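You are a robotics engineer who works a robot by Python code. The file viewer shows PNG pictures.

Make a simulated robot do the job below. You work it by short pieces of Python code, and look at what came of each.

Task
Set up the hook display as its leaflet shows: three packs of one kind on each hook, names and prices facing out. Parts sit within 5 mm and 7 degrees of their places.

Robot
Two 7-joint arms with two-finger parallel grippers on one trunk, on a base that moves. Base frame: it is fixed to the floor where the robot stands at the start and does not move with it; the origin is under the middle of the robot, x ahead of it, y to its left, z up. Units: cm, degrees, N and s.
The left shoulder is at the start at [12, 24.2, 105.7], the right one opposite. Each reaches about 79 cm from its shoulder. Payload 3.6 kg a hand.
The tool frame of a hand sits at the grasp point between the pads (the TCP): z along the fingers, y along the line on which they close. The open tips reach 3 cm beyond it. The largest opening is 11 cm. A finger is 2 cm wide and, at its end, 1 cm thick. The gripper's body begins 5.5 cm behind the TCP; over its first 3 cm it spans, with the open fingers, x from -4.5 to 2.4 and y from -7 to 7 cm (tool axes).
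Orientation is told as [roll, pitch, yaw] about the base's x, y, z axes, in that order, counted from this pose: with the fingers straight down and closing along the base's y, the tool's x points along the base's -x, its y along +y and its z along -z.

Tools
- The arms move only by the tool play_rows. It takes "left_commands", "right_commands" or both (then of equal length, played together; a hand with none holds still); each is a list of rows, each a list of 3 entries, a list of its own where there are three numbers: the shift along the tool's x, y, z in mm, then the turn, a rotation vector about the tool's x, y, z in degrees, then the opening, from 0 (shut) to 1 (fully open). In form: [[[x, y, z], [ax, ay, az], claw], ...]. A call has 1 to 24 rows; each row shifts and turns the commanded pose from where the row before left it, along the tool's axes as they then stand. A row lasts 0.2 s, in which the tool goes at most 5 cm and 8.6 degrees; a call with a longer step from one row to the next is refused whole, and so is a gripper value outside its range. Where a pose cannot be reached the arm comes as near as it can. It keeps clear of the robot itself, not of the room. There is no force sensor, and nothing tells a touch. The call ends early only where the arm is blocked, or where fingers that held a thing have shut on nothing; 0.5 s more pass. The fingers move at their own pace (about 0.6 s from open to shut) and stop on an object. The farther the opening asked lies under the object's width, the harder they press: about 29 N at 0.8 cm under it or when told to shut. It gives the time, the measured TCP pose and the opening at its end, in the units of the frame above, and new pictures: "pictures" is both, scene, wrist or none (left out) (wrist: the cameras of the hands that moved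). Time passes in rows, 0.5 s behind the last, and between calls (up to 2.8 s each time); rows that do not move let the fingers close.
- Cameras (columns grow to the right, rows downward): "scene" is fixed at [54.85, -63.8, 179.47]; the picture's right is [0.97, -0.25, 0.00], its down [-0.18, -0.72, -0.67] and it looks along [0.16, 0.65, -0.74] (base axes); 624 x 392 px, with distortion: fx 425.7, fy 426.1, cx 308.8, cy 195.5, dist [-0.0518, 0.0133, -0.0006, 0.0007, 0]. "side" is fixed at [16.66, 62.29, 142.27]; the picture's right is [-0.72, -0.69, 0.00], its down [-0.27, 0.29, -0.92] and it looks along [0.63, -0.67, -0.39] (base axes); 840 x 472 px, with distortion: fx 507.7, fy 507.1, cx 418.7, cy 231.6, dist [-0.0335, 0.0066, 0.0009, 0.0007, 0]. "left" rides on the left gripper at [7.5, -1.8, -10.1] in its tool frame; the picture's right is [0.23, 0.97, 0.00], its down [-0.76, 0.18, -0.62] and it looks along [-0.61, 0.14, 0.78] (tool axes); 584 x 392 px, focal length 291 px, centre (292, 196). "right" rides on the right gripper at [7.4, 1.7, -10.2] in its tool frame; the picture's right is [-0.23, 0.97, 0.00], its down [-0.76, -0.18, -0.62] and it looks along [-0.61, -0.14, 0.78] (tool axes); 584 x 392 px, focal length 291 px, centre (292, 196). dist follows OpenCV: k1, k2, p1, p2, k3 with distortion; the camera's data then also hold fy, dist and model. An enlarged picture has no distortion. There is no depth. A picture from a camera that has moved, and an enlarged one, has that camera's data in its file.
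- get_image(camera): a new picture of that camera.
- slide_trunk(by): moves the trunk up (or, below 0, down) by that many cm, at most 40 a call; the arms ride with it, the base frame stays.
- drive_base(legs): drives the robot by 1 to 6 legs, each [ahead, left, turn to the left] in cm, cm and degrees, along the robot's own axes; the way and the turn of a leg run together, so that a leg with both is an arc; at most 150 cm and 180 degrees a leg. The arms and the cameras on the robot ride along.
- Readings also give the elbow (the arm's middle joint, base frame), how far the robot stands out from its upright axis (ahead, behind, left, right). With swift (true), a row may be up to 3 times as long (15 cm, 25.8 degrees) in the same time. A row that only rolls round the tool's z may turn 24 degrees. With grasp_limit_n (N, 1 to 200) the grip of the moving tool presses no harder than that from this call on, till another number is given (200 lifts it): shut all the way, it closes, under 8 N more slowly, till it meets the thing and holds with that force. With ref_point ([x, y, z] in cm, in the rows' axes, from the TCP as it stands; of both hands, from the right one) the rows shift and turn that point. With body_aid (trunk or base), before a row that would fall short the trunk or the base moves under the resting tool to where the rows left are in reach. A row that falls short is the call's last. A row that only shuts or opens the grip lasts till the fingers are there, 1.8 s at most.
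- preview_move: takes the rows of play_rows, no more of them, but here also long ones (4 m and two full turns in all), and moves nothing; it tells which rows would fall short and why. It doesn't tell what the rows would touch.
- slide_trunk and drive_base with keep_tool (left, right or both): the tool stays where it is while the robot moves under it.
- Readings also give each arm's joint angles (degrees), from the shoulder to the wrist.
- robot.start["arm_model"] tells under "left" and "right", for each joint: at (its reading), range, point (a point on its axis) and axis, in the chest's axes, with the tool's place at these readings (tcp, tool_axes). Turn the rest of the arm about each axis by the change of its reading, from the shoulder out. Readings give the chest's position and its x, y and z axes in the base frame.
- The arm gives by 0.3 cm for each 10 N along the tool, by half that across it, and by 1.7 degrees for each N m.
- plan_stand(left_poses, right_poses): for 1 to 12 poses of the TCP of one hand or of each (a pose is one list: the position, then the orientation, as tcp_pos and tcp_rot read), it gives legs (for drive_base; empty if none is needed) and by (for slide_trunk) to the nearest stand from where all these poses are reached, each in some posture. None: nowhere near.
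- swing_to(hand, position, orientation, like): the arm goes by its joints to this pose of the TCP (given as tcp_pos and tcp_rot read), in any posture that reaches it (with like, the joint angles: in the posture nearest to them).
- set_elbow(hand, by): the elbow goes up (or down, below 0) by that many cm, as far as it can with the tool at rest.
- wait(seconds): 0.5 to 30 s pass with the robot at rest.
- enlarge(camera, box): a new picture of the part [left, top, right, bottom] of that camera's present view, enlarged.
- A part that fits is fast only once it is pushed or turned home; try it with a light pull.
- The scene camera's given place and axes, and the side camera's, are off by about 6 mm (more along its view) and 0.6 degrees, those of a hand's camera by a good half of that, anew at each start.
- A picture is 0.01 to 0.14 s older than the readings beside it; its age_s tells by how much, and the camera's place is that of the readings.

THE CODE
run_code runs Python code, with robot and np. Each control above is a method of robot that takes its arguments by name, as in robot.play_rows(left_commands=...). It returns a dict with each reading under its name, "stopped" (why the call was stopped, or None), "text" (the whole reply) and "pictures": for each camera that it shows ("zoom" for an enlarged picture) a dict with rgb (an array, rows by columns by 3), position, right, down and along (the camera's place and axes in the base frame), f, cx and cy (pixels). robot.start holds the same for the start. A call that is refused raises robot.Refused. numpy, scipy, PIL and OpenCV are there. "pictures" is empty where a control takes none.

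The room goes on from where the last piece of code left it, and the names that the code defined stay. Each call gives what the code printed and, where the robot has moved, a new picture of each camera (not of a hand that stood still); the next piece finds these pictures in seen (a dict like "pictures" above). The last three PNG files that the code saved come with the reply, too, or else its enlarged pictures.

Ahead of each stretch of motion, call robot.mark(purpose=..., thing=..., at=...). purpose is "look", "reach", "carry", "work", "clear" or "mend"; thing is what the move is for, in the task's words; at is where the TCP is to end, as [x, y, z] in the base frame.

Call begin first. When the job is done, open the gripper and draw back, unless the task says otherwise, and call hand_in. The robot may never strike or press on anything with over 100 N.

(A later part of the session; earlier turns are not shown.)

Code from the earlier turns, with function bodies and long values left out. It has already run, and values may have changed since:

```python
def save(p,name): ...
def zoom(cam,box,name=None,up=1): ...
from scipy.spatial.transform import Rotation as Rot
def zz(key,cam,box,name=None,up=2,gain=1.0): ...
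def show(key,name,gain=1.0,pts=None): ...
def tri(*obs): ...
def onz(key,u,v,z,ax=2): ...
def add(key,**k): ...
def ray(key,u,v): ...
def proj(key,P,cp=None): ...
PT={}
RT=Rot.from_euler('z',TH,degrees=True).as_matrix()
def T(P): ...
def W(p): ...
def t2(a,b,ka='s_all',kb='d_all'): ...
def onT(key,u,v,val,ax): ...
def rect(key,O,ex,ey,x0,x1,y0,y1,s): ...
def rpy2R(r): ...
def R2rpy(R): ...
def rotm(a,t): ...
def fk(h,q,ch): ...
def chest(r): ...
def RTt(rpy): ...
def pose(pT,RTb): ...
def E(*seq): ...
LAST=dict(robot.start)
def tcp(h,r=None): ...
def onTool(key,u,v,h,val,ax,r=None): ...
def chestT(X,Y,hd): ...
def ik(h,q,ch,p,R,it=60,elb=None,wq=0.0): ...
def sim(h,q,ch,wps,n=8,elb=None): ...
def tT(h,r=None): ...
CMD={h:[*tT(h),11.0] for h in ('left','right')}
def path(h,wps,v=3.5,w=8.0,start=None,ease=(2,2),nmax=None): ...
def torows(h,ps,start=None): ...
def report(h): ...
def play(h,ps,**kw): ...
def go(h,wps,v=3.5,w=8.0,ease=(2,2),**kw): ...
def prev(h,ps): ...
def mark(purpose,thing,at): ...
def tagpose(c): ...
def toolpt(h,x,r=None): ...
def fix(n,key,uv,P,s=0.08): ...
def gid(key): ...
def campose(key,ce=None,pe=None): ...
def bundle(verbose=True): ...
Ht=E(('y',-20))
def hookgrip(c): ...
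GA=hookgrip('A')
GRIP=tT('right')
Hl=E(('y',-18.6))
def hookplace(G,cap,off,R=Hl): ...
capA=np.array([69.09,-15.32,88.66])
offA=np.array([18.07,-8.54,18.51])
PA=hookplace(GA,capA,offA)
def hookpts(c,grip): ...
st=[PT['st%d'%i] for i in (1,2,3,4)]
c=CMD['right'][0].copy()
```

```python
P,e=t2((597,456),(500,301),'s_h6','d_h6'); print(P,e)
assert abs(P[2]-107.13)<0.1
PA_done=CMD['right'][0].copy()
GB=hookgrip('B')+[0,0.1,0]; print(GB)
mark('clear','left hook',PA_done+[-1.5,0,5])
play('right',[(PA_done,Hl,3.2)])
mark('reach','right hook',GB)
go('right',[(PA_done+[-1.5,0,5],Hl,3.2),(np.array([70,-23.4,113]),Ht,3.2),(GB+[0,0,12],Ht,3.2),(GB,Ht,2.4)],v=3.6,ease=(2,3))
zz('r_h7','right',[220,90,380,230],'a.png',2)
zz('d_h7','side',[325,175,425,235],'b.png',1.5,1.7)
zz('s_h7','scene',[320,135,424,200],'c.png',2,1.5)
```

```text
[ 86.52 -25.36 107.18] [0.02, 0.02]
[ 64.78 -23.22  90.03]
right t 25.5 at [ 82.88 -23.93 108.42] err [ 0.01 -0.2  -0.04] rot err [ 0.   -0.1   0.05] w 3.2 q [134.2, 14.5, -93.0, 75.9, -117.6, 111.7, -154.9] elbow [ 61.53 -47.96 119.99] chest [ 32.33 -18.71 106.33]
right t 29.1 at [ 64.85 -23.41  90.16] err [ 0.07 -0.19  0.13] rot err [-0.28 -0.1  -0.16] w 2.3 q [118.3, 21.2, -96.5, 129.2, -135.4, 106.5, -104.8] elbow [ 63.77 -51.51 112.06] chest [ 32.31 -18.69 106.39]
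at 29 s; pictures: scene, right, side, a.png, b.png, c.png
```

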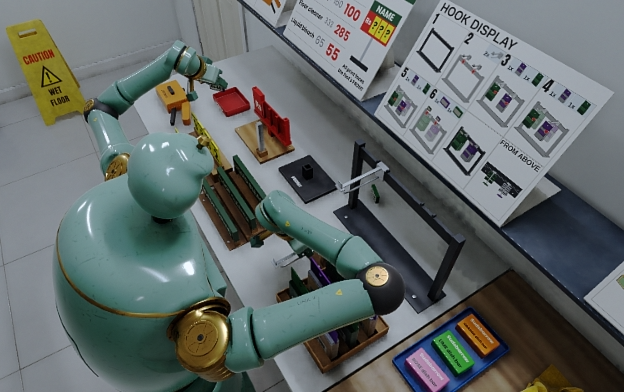

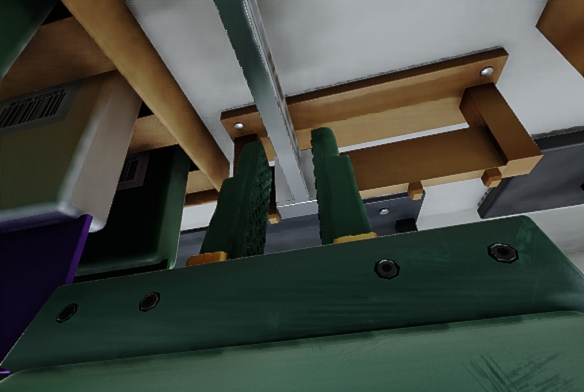

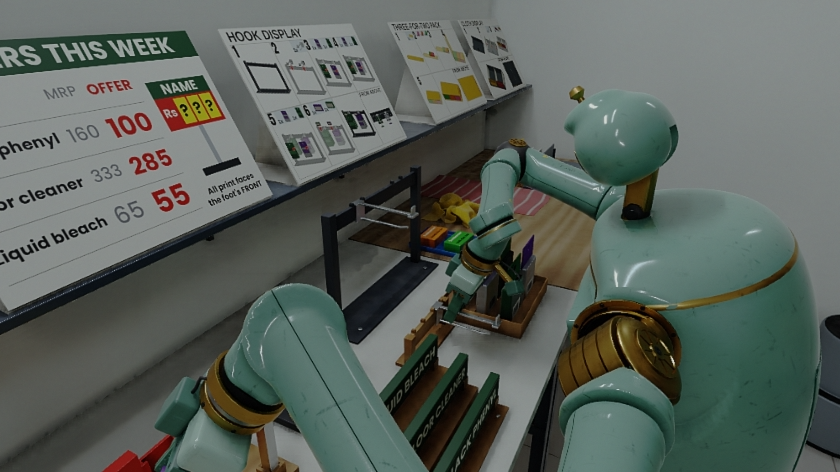

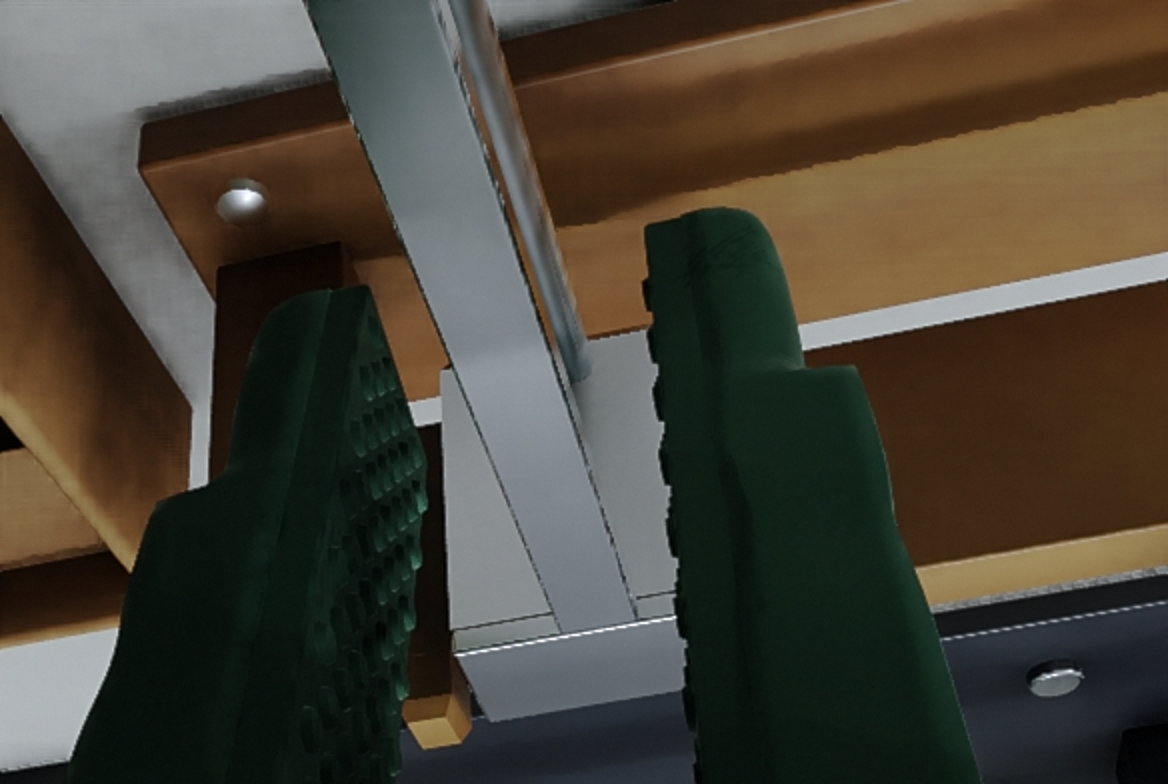

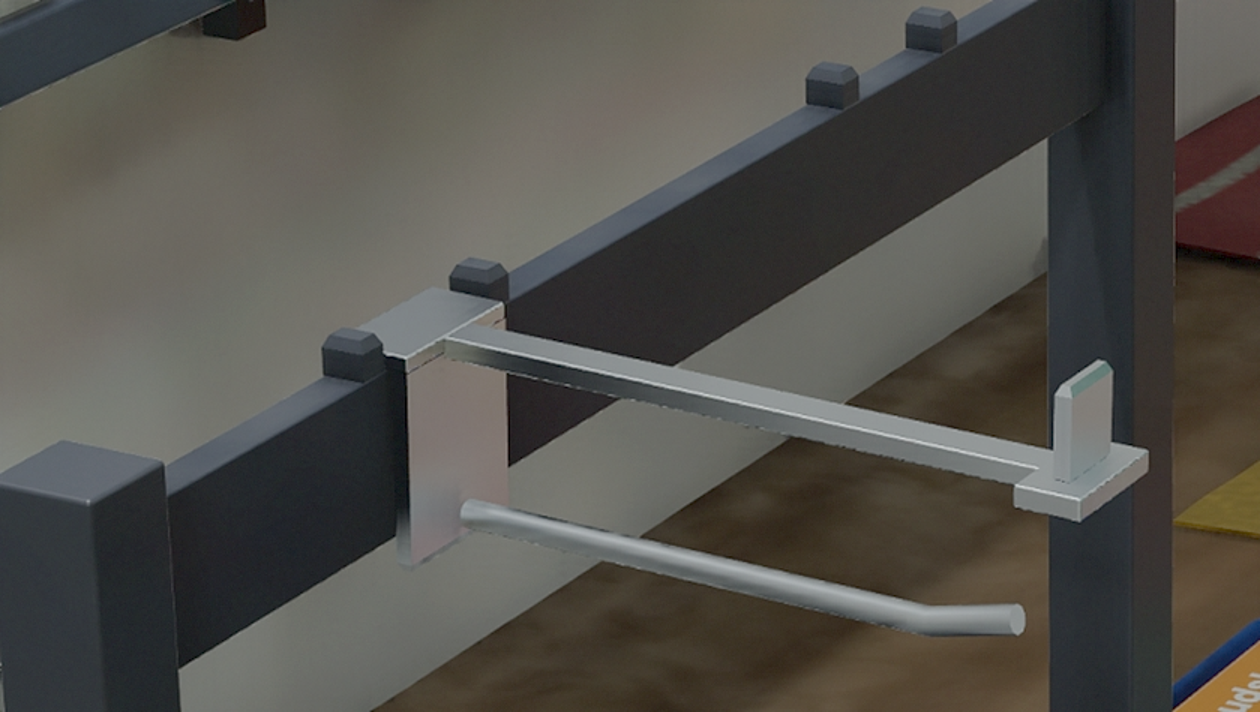

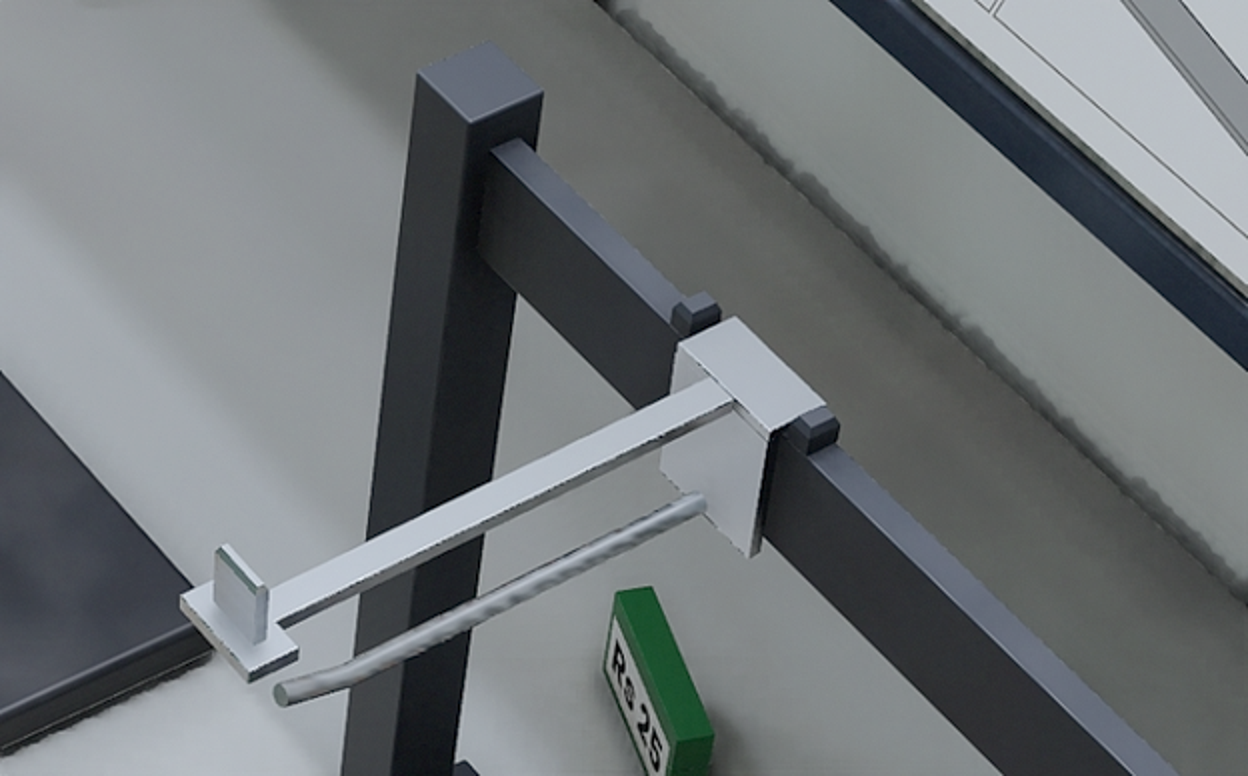

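```python
add('s_h7',HcFL=(678,345),HcFR=(770,432),HpFL=(180,597),HpFR=(247,670),Htip=(281,694))
add('d_h7',HcFL=(406,360),HcFR=(504,303),HpFL=(1080,499),HpFR=(1148,450),Htip=(1017,619))
play('right',[(GB,Ht,0)])
GRIP=tT('right')
PB=PA_done+[0,-16.0,0.05]
mark('carry','right hook',PB)
go('right',[(GB+[0,0,14],Ht,0),(PB+[-10,1.5,0.5],Hl,0),(PB+[-0.3,0,3.3],Hl,0)],v=3.2,ease=(3,3))
zz('d_h8','side',[360,150,460,210],None,1.5); show('d_h8','b.png',1.7,st+hookpts('B',GRIP))
zz('s_h8','scene',[360,165,464,235],None,2); show('s_h8','c.png',1.5,st+hookpts('B',GRIP))
zz('r_h8','right',[200,70,400,230],None,2); show('r_h8','a.png',1.5,st+hookpts('B',GRIP))
```

```text
right t 29.7 at [ 64.84 -23.35  90.21] err [ 0.06 -0.13  0.18] rot err [-0.28 -0.   -0.06] w 0.7 q [118.3, 21.1, -96.4, 129.1, -135.3, 106.6, -104.8] elbow [ 63.79 -51.26 111.74] chest [ 32.32 -18.69 106.39]
right t 33.7 at [ 82.66 -39.82 111.98] err [ 0.09 -0.09  0.17] rot err [-0.28 -0.    0.35] w 0.7 q [140.5, 36.2, -97.3, 83.5, -115.9, 114.8, -171.2] elbow [ 56.6  -58.82 120.92] chest [ 32.33 -18.7  106.38]
at 34 s; pictures: scene, right, side, b.png, c.png, a.png
```

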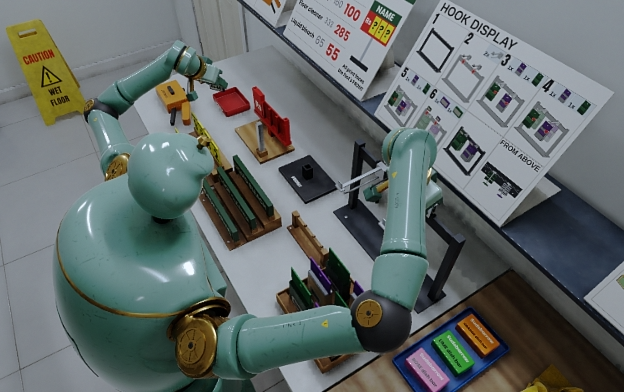

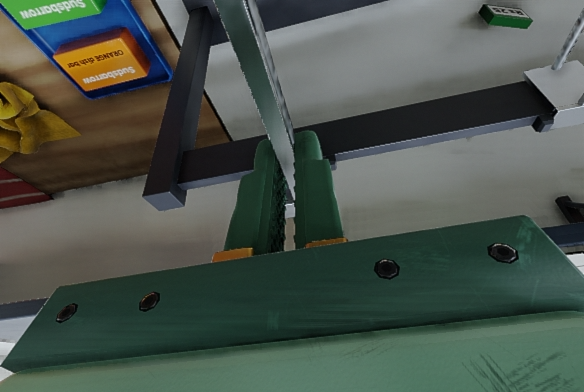

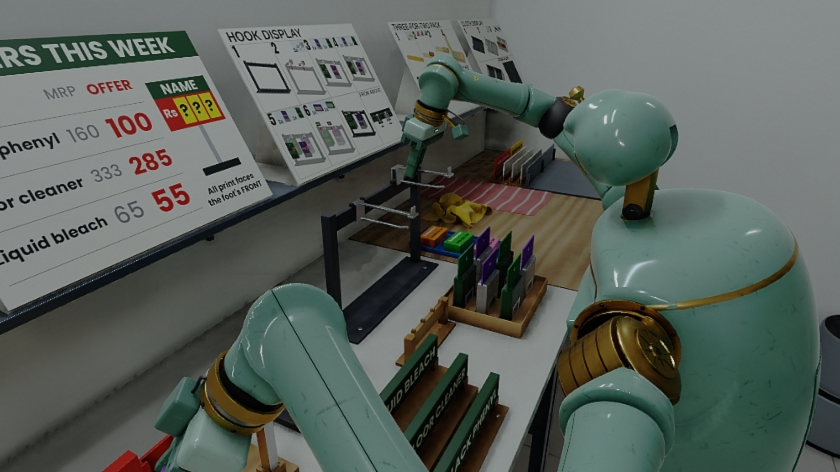

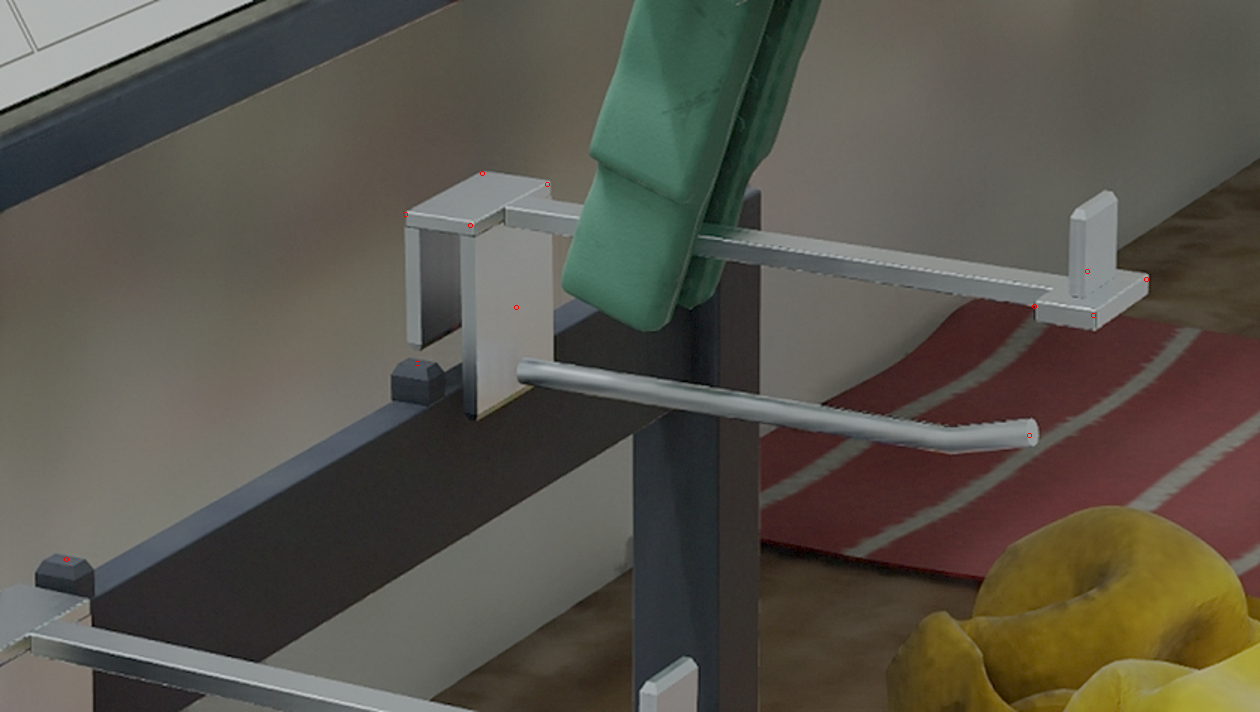

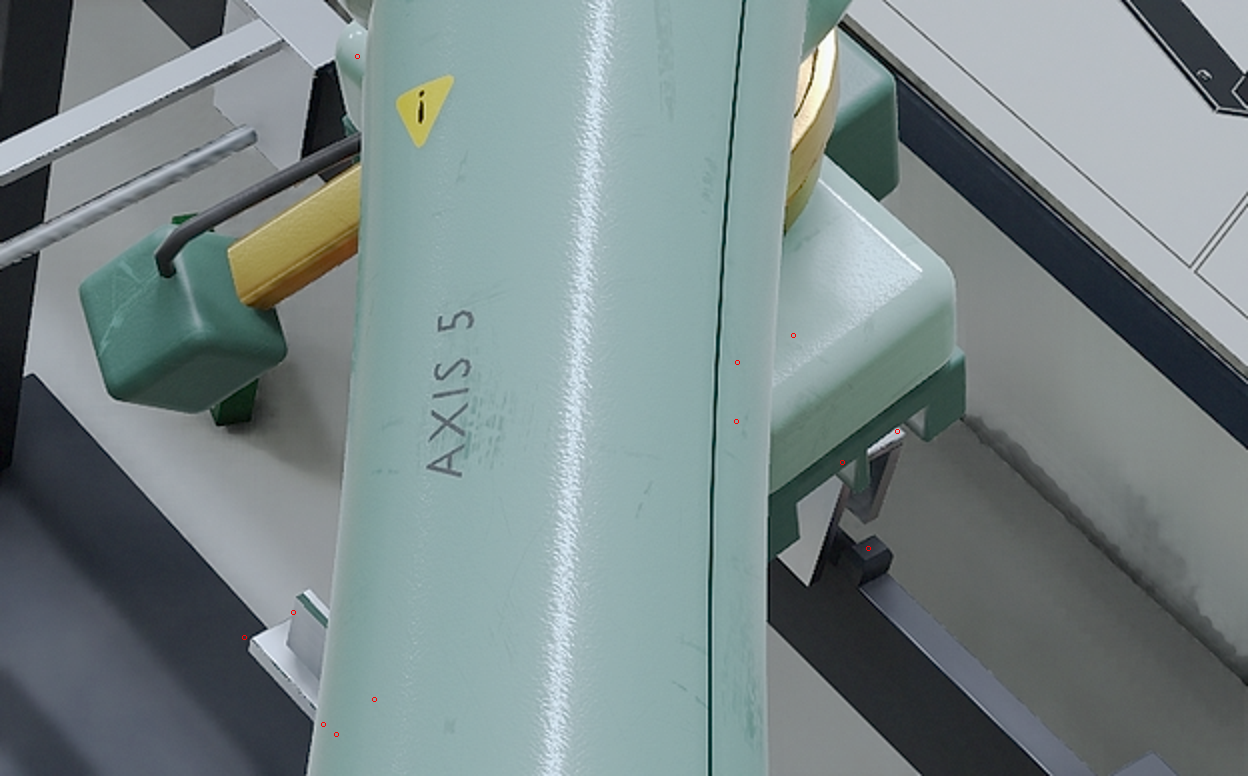

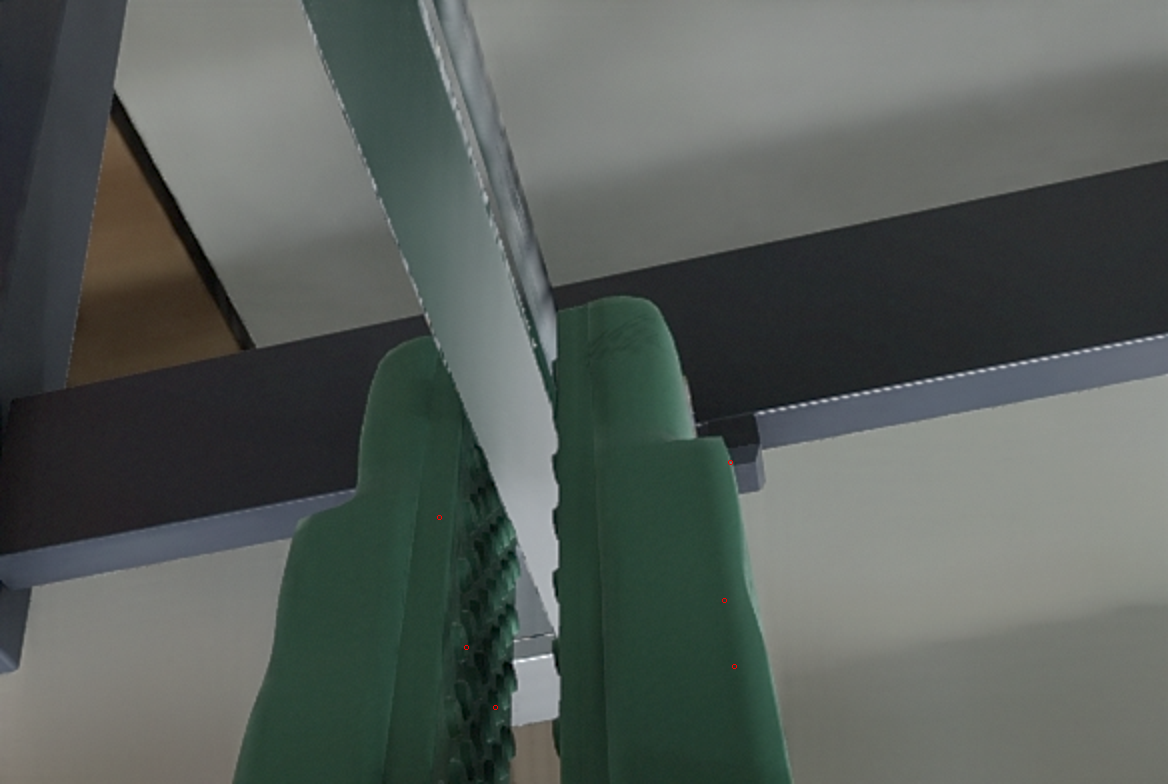

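```python
a,e=t2((904,432),(483,172),'s_h8','d_h8'); b,e2=t2((249,639),(1096,310),'s_h8','d_h8'); print(a,e,b,e2)
Yc=(a[1]+1.5)*0.7+(b[1]-1.18)*0.3
fl=onT('d_h8',473,222,Yc+1.5,1); bl=onT('d_h8',405,212,Yc+1.5,1); print(Yc,fl,bl)
d=np.array([87.18-(fl[0]+bl[0])/2,-39.865-Yc,107.10-(fl[2]+bl[2])/2]); print(d)
assert abs(d[0]-0.3)<0.15 and abs(d[1])<0.2
c=CMD['right'][0].copy()
go('right',[(c+[d[0],d[1],-0.6],Hl,0),(c+d,Hl,0)],v=0.9,ease=(1,2))
zz('d_h9','side',[360,160,460,220],'a.png',1.5,1.7)
zz('s_h9','scene',[360,170,464,240],'b.png',2,1.5)
```

```text
[ 87.64 -41.36 110.36] [0.03, 0.03] [ 73.78 -38.75 110.34] [0.0, 0.0]
-39.88024051546478 [ 86.18 -38.38 110.34] [ 87.63 -38.38 110.33]
[ 0.28  0.02 -3.24]
right t 35.3 at [ 82.88 -39.94 108.77] err [ 0.03 -0.22  0.2 ] rot err [-0.28 -0.1   0.35] w 0.7 q [135.5, 38.1, -95.0, 87.5, -118.7, 112.5, -167.7] elbow [ 57.29 -59.55 118.64] chest [ 32.29 -18.68 106.44]
at 35 s; pictures: scene, right, side, a.png, b.png
```

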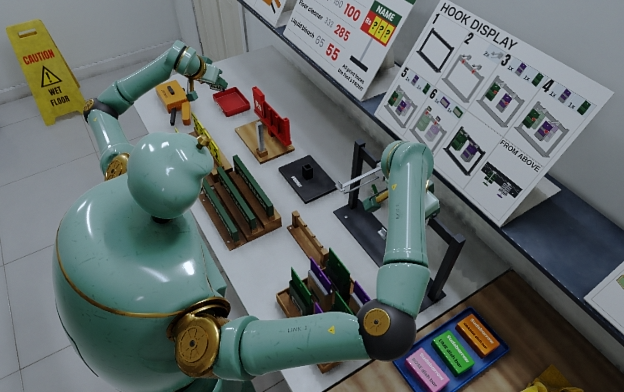

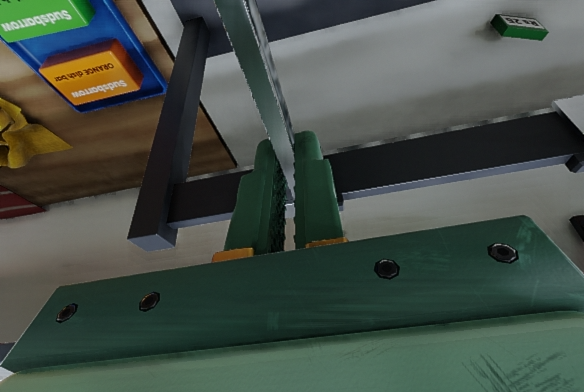

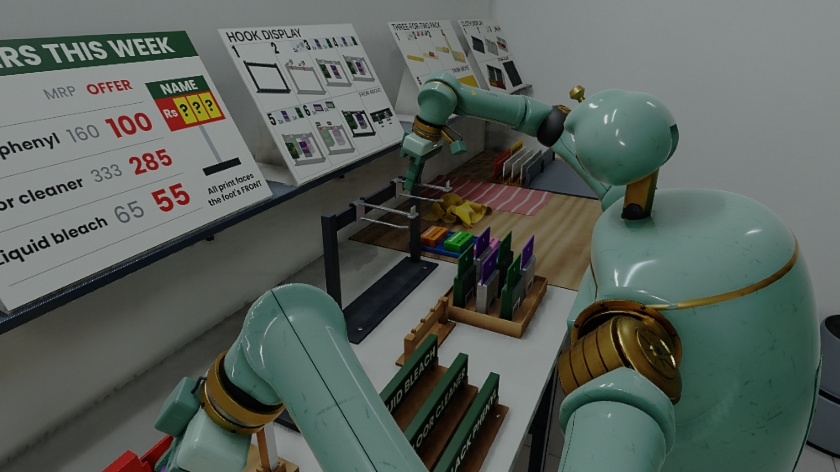

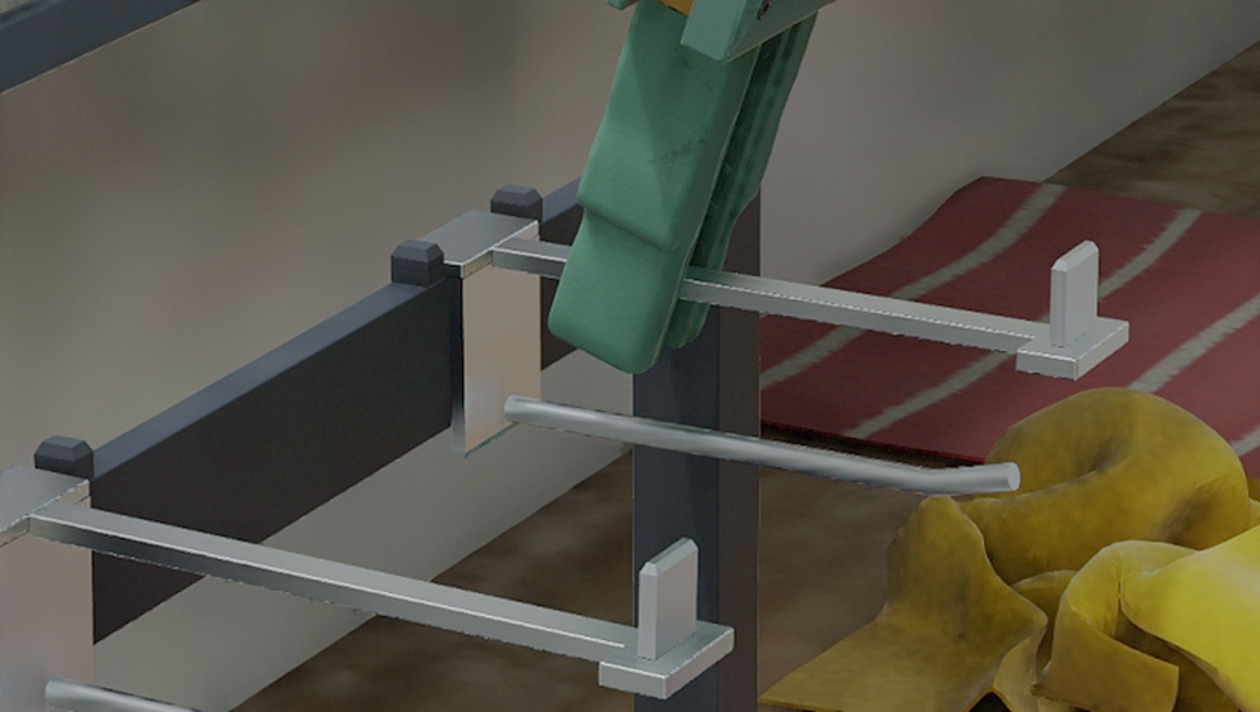

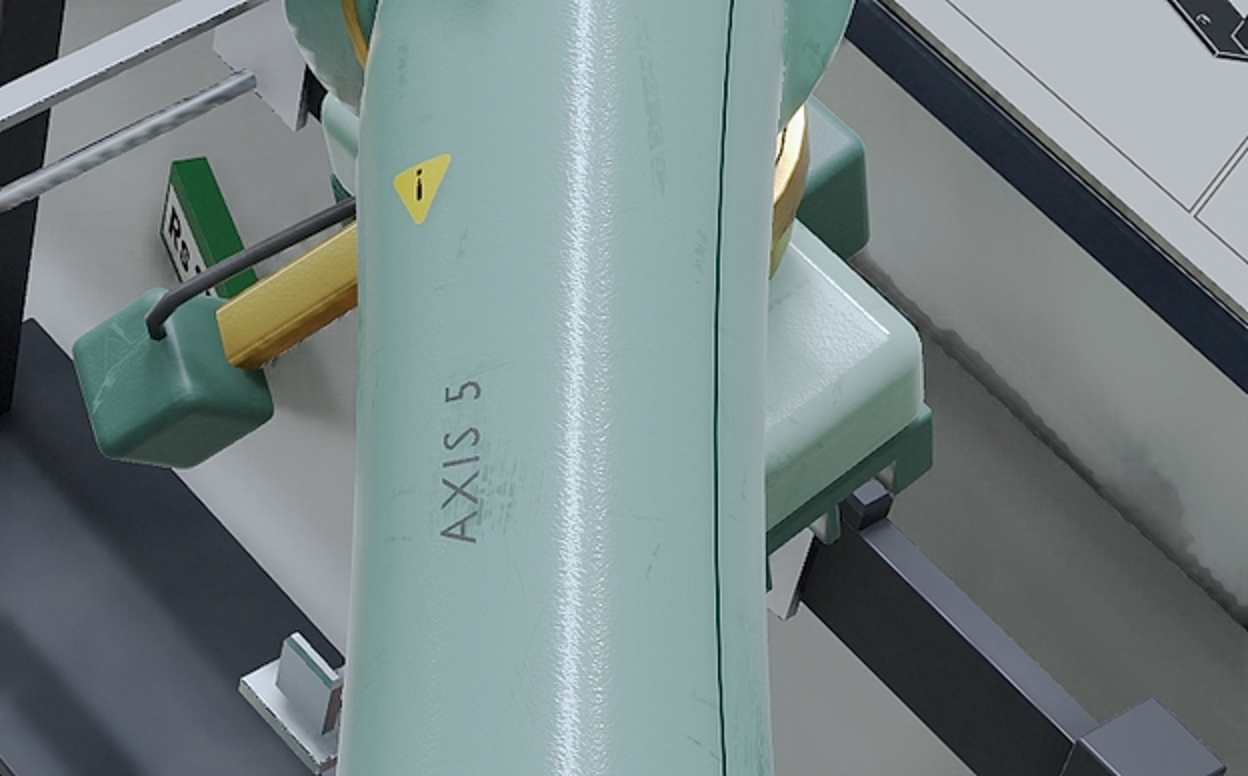

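```python
print(onT('d_h9',462,264,-38.38,1))
add('r_f1',LpFL=(942,572),LpBL=(892,688),LpBR=(724,719),LpFR=(760,610),gBL=(451,209),gBR=(250,190),gFR=(263,152),gFRb=(240,87))
add('r_f3',st3=(828,427),st4=(331,521))
bundle()
for n in 'HcFL HcFR HpFL HpFR Htip st1 st2 st3 st4 G1L G1R G1h P1L P1R P1h G3L P3R'.split(): print(n,T(PT[n]))
for uv in [(705,637),(762,622),(739,606),(728,655)]: print(onT('r_pack',*uv,T(PT['G1L'])[0]-0.15,0))
def sync(h): CMD[h][:2]=tT(h)
def packgrip(n,al):
    c=T((PT[n+'L']+PT[n+'R'])/2); R=E(('y',al)); return c-[0,0,1.1]-1.9*R[:,2],R,c
def Rz(a): return Rot.from_euler('z',a,degrees=True).as_matrix()
def packway(G,R,c,Yh,zhole,Xend=74.7):
    hole=c-[0,0,1.55]; rel=G-hole
    def at(p,a): return (np.array(p,float)+Rz(a)@rel,Rz(a)@R,0)
    top=hole[2]+15.0; A=np.array([hole[0],hole[1],top]); B=np.array([71.0,Yh,top-1.0])
    M=(A+B)/2; M[2]=top+0.3; M[0]=min(M[0],68)
    return [at(A,0),at(M,-90),at(B,-175),at([71.7,Yh,zhole],-180),at([Xend,Yh,zhole],-180)],at
sync('right')
G,R,c=packgrip('P1',8)
wp,at=packway(G,R,c,-39.87,104.0)
c0=CMD['right'][0].copy()
app=[(c0+[-1.5,0,5],Hl,3.2),(np.array([69,-42,113]),E(('y',-6)),8),(G+[0,0,8],R,9.4),(G+[0,0,3.3],R,9.4)]
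prev('right',app+[(G,R,9.4)]+wp+[at([84.55,-39.87,103.7],-180)])
ch=(T(LAST['chest position']),RT.T@chest(LAST)[1])
sim('right',LAST['right_joint angles'],ch,[a[:2] for a in app+[(G,R,9.4)]+wp+[at([84.55,-39.87,103.7],-180)]],n=4);
```

```text
[ 86.46 -38.38 107.19]
{'scene': array([-0.46,  0.25, -0.28, -0.51,  0.38,  0.35]), 'side': array([ 0.03, -0.  , -0.42, -0.54,  0.12, -0.17]), 'left': array([-0.09,  0.41, -0.17, -0.51,  0.17,  0.02]), 'right': array([ 0.04, -0.03,  0.35,  0.22,  0.04, -0.14])}
[array([ 0.  ,  0.  ,  0.02, -0.06,  0.04, -0.03]), array([-0.01,  0.01, -0.02, -0.01, -0.01,  0.03]), array([-0.02,  0.01,  0.01,  0.01, -0.01, -0.01]), array([ 0.06,  0.04, -0.03, -0.02,  0.08, -0.02]), array([-0.03, -0.06,  0.03,  0.06, -0.06,  0.01])]
rms 0.9558158214776609
HcFL [ 86.4  -22.3  107.15]
HcFR [ 86.4  -25.29 107.18]
HpFL [ 74.02 -22.62 106.86]
HpFR [ 74.01 -24.93 106.89]
Htip [ 75.8  -23.77 104.03]
st1 [ 87.15 -21.9  107.6 ]
st2 [ 87.14 -25.74 107.61]
st3 [ 87.16 -37.92 107.61]
st4 [ 87.15 -41.75 107.61]
G1L [ 57.34 -30.6   96.07]
G1R [ 57.34 -38.89  96.07]
G1h [ 57.21 -34.76  94.44]
P1L [ 57.37 -41.    96.06]
P1R [ 57.36 -49.29  96.07]
P1h [ 57.23 -45.19  94.48]
G3L [ 67.76 -30.62  96.07]
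P3R [ 67.75 -49.27  96.07]
[ 57.19 -35.39  94.32]
[ 57.19 -34.09  94.5 ]
[ 57.19 -34.55  93.82]
[ 57.19 -34.93  95.04]
every row is in reach
[ 81.38 -39.94 113.77] [ 150.   35. -109.   84. -104.  108. -169.] err 0.00 elbow [ 54. -58. 124.]
[ 69 -42 113] [ 159.   47. -109.  103.  -99.  123. -168.] err 0.00 elbow [ 49. -64. 124.]
[ 57.63 -45.15 104.85] [ 155.   64. -107.  128.  -95.  128. -160.] err 0.00 elbow [ 46. -69. 118.]
[ 57.63 -45.15 100.15] [ 150.   66. -109.  133.  -97.  120. -155.] err 0.00 elbow [ 46. -70. 116.]
[ 57.63 -45.15  96.85] [ 145.   67. -111.  136.  -99.  115. -151.] err 0.00 elbow [ 46. -70. 114.]
[ 57.63 -45.15 111.85] [ 160.   59. -102.  118.  -98.  143. -171.] err 0.01 elbow [ 46. -68. 120.]
[ 64.18 -42.77 112.15] [148.  56. -93. 110. -99. 131. -76.] err 0.00 elbow [ 49. -67. 119.]
[ 70.74 -39.89 110.85] [ 141.   46.  -90.  104. -113.  130.   10.] err 0.00 elbow [ 54. -63. 119.]
[ 71.44 -39.87 106.33] [ 134.   48.  -89.  109. -116.  125.   20.] err 0.00 elbow [ 55. -64. 117.]
[ 74.44 -39.87 106.33] [ 134.   45.  -91.  102. -117.  124.   16.] err 0.00 elbow [ 56. -63. 117.]
[ 84.29 -39.87 106.03] [ 131.   33.  -95.   75. -118.  120.    2.] err 0.00 elbow [ 60. -57. 117.]
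at 35 s; pictures: scene, side
```

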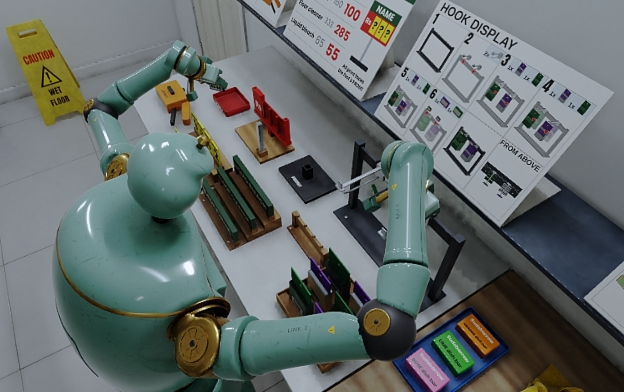

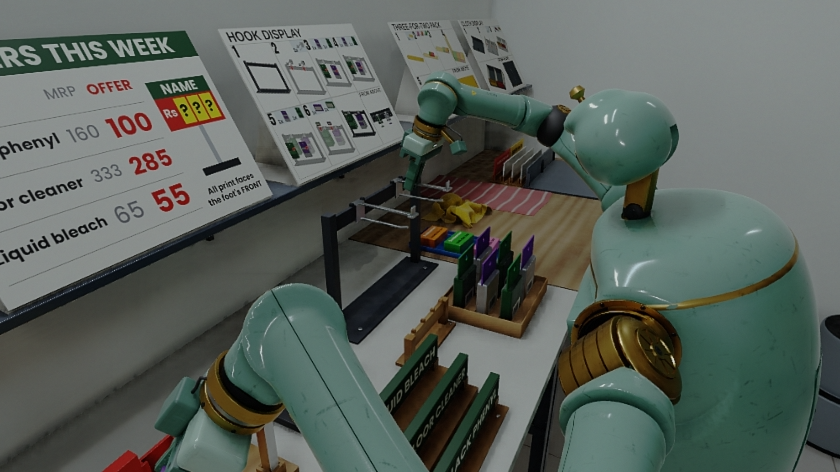

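```python
mark('clear','right hook',c0+[-1.5,0,5])
play('right',[(c0,Hl,3.2)])
mark('reach','first purple pack',G)
go('right',app,v=3.6,ease=(2,3))
def packview(n,tag):
    zz('r_'+tag,'right',[110,20,490,275],None,2); show('r_'+tag,'a.png',1.5,[PT[k] for k in PT if k[0] in 'GP'])
    for k in 'LRh': print(n+k,proj('r_'+tag,PT[n+k]).round())
packview('P1','k2')
zz('d_k2','side',[365,165,465,225],'b.png',1.5,1.7)
zz('s_k2','scene',[350,185,454,250],'c.png',2,1.5)
```

```text
right t 35.8 at [ 82.83 -39.74 108.66] err [-0.04  0.2  -0.11] rot err [ 0.47  0.1  -0.2 ] w 3.22 q [135.3, 38.3, -94.7, 87.5, -118.4, 112.4, -167.1] elbow [ 57.58 -60.   118.14] chest [ 32.3  -18.7  106.43]
right t 39.0 at [ 57.57 -44.84  99.82] err [-0.06  0.31 -0.33] rot err [ 0.2   0.2  -0.38] w 9.39 q [137.1, 66.6, -95.1, 133.6, -101.4, 125.8, -154.1] elbow [ 47.26 -70.64 113.39] chest [ 32.31 -18.71 106.43]
P1L [780. 351.]
P1R [322. 447.]
P1h [543. 364.]
at 39 s; pictures: scene, right, side, a.png, b.png, c.png
```

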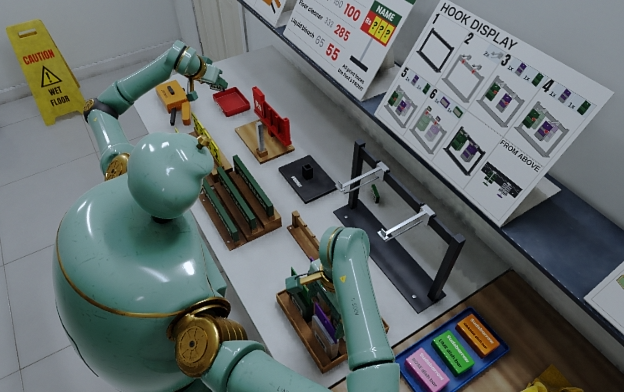

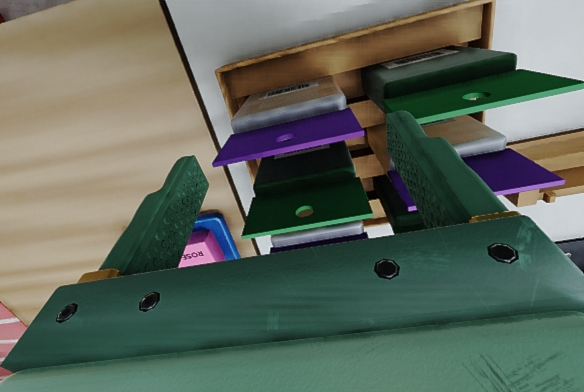

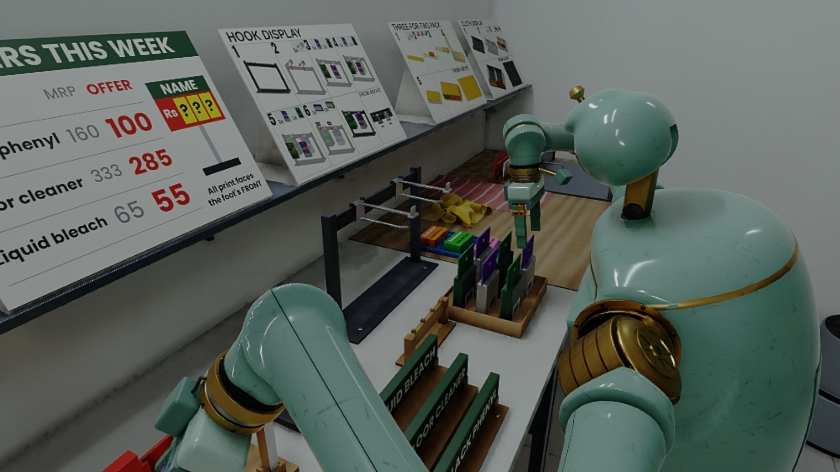

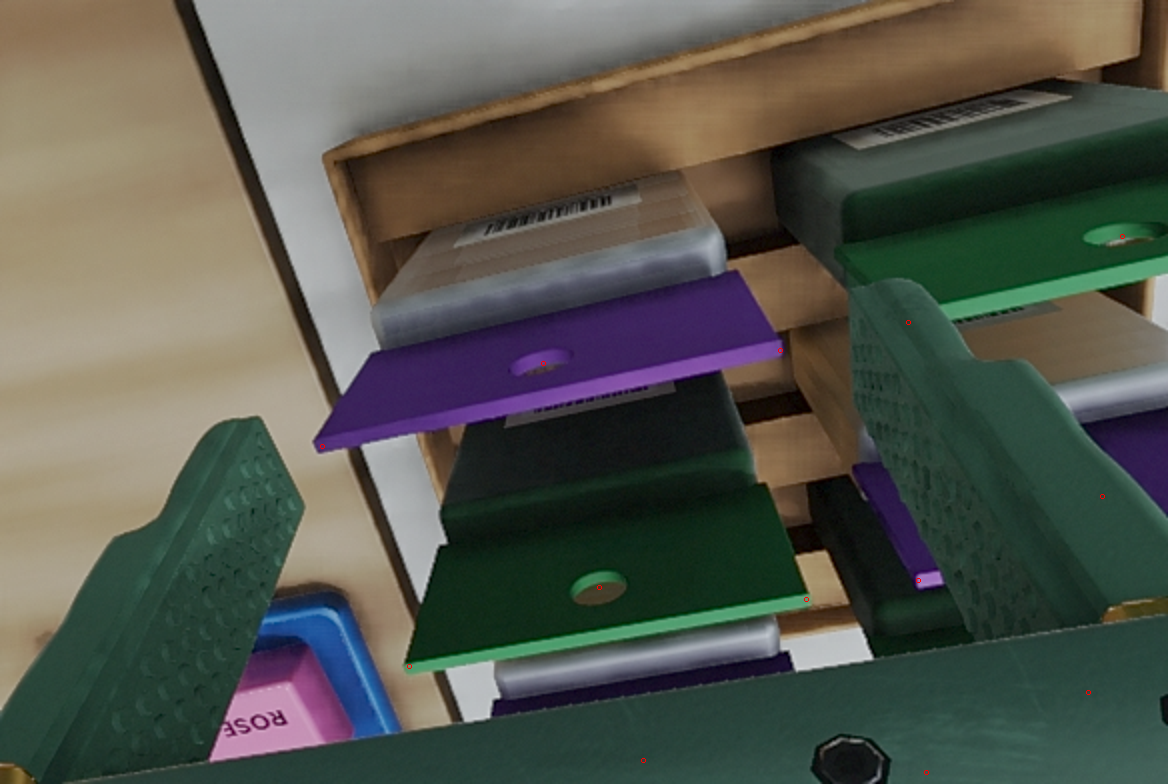

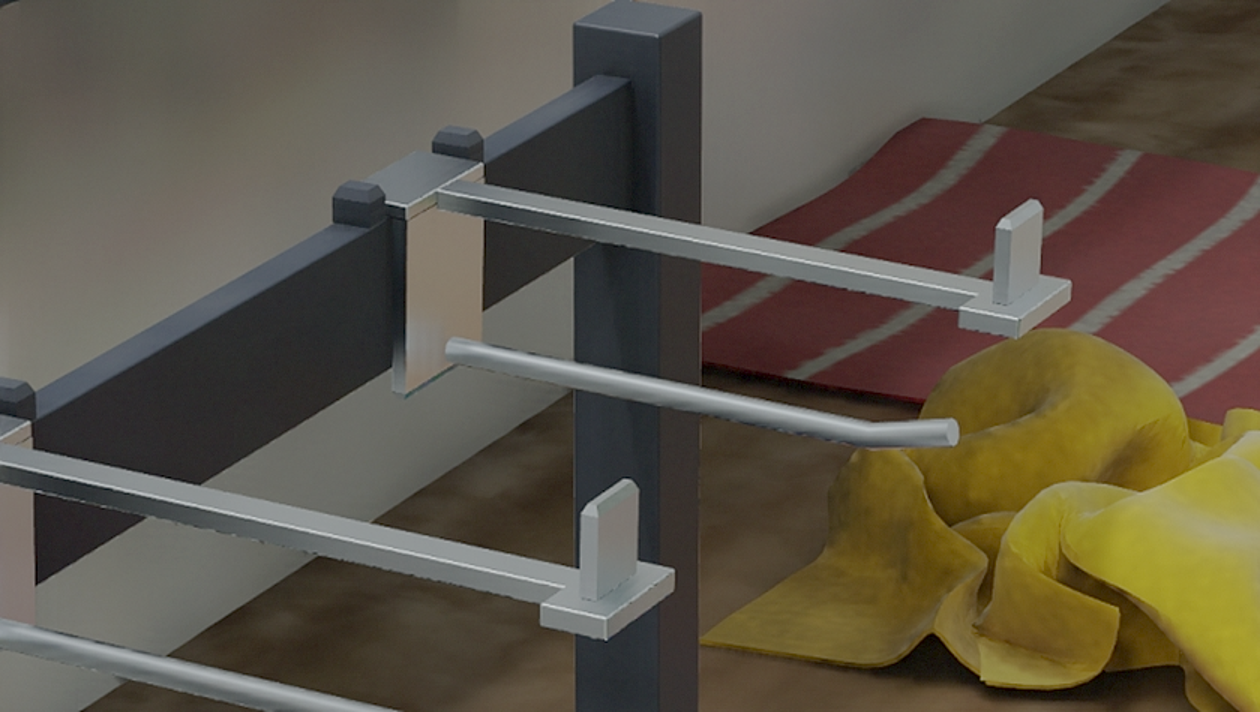

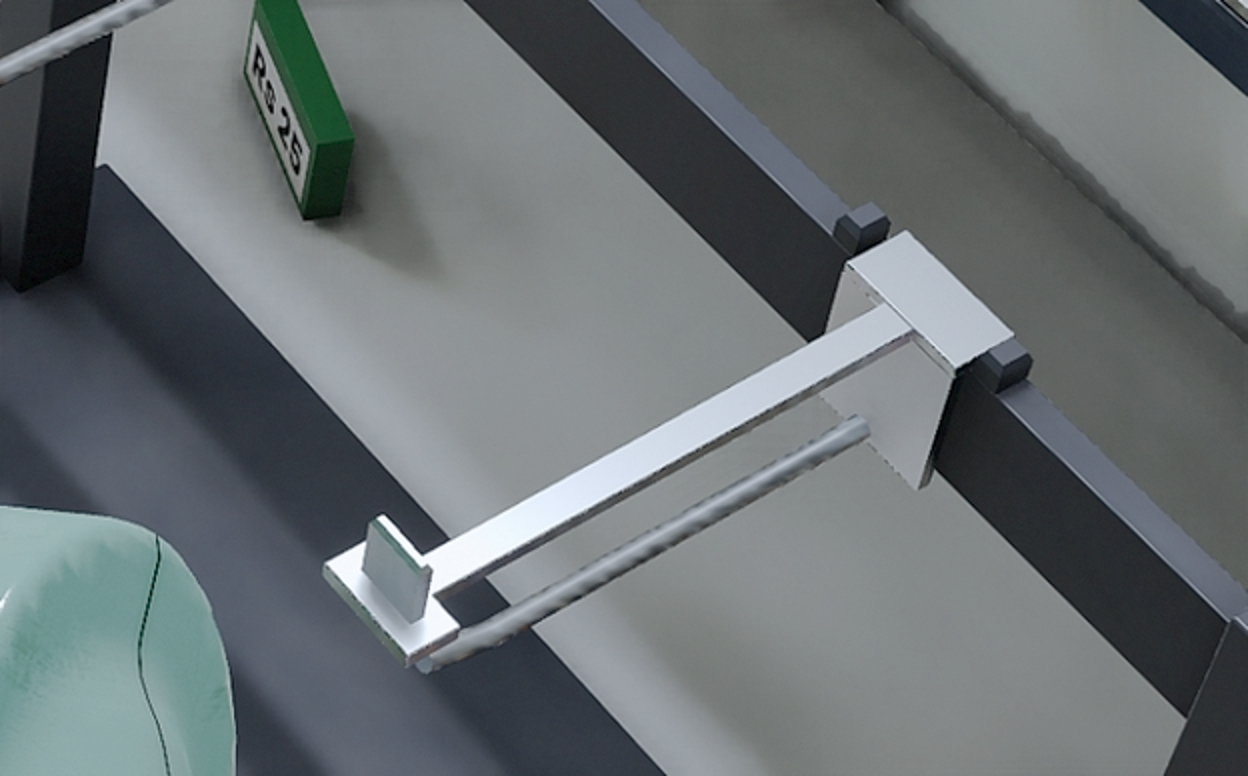

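```python
dR=Rot.from_rotvec(np.radians([0.28,0.1,-0.35])).as_matrix()
CMD['right'][0]=c0-[0.03,-0.22,0.2]+dR@(CMD['right'][0]-c0)+[0,-0.13,0.05]; CMD['right'][1]=dR@CMD['right'][1]
report('right')
add('s_k2',KcFL=(847,263),KcFR=(955,370),KpFL=(325,563),KpFR=(410,655),Ktip=(425,662))
add('d_k2',KcFL=(407,205),KcFR=(484,164),KpFL=(1018,319),KpFR=(1072,282),Ktip=(952,433))
add('r_k2',P1L=(781,349),P1R=(317,446),G2L=(808,599),G2R=(407,667),P1h=(541,362),G2h=(598,587))
bundle(False)
for n in 'KcFL KcFR KpFL KpFR Ktip Htip P1L P1R'.split(): print(n,T(PT[n]))
for uv in [(452,349),(870,433)]: print(onT('d_k2',*uv,T(PT['Ktip'])[1],1))
G,R,c=packgrip('P1',8)
go('right',[(G+[0,0,2.3],R,9.4),(G,R,9.4)],v=1.3,ease=(1,1))
play('right',[(G,R,0)],grasp_limit_n=15)
packview('P1','k3')
zz('d_k3','side',[465,205,585,290],'b.png',1.5,1.7)
```

```text
right t 39.0 at [ 57.57 -44.84  99.82] err [ 0.02  0.02 -0.2 ] rot err [-0.08  0.1  -0.03] w 9.39 q [137.1, 66.6, -95.1, 133.6, -101.4, 125.8, -154.1] elbow [ 47.26 -70.64 113.39] chest [ 32.31 -18.71 106.43]
KcFL [ 86.38 -38.39 107.2 ]
KcFR [ 86.36 -41.35 107.17]
KpFL [ 74.02 -38.66 106.86]
KpFR [ 74.03 -41.05 106.85]
Ktip [ 75.8  -39.88 103.98]
Htip [ 75.78 -23.77 104.04]
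P1L [ 57.36 -40.98  96.08]
P1R [ 57.34 -49.3   96.09]
[ 86.29 -39.88 103.9 ]
[ 77.46 -39.88 103.69]
right t 40.3 at [ 57.62 -45.07  96.76] err [ 0.01  0.07 -0.11] rot err [ 0.   -0.2   0.25] w 9.39 q [132.9, 68.3, -96.8, 136.4, -104.5, 121.4, -152.2] elbow [ 47.43 -70.68 111.74] chest [ 32.3  -18.71 106.43]
right t 41.5 at [ 57.67 -45.09  96.75] err [ 0.06  0.05 -0.12] rot err [0.   0.   0.05] w 8.31 q [132.8, 68.2, -96.8, 136.3, -104.5, 121.5, -152.3] elbow [ 46.96 -70.75 111.91] chest [ 32.3  -18.71 106.43]
P1L [848. 419.]
P1R [280. 526.]
P1h [551. 423.]
at 42 s; pictures: scene, right, side, a.png, b.png
```

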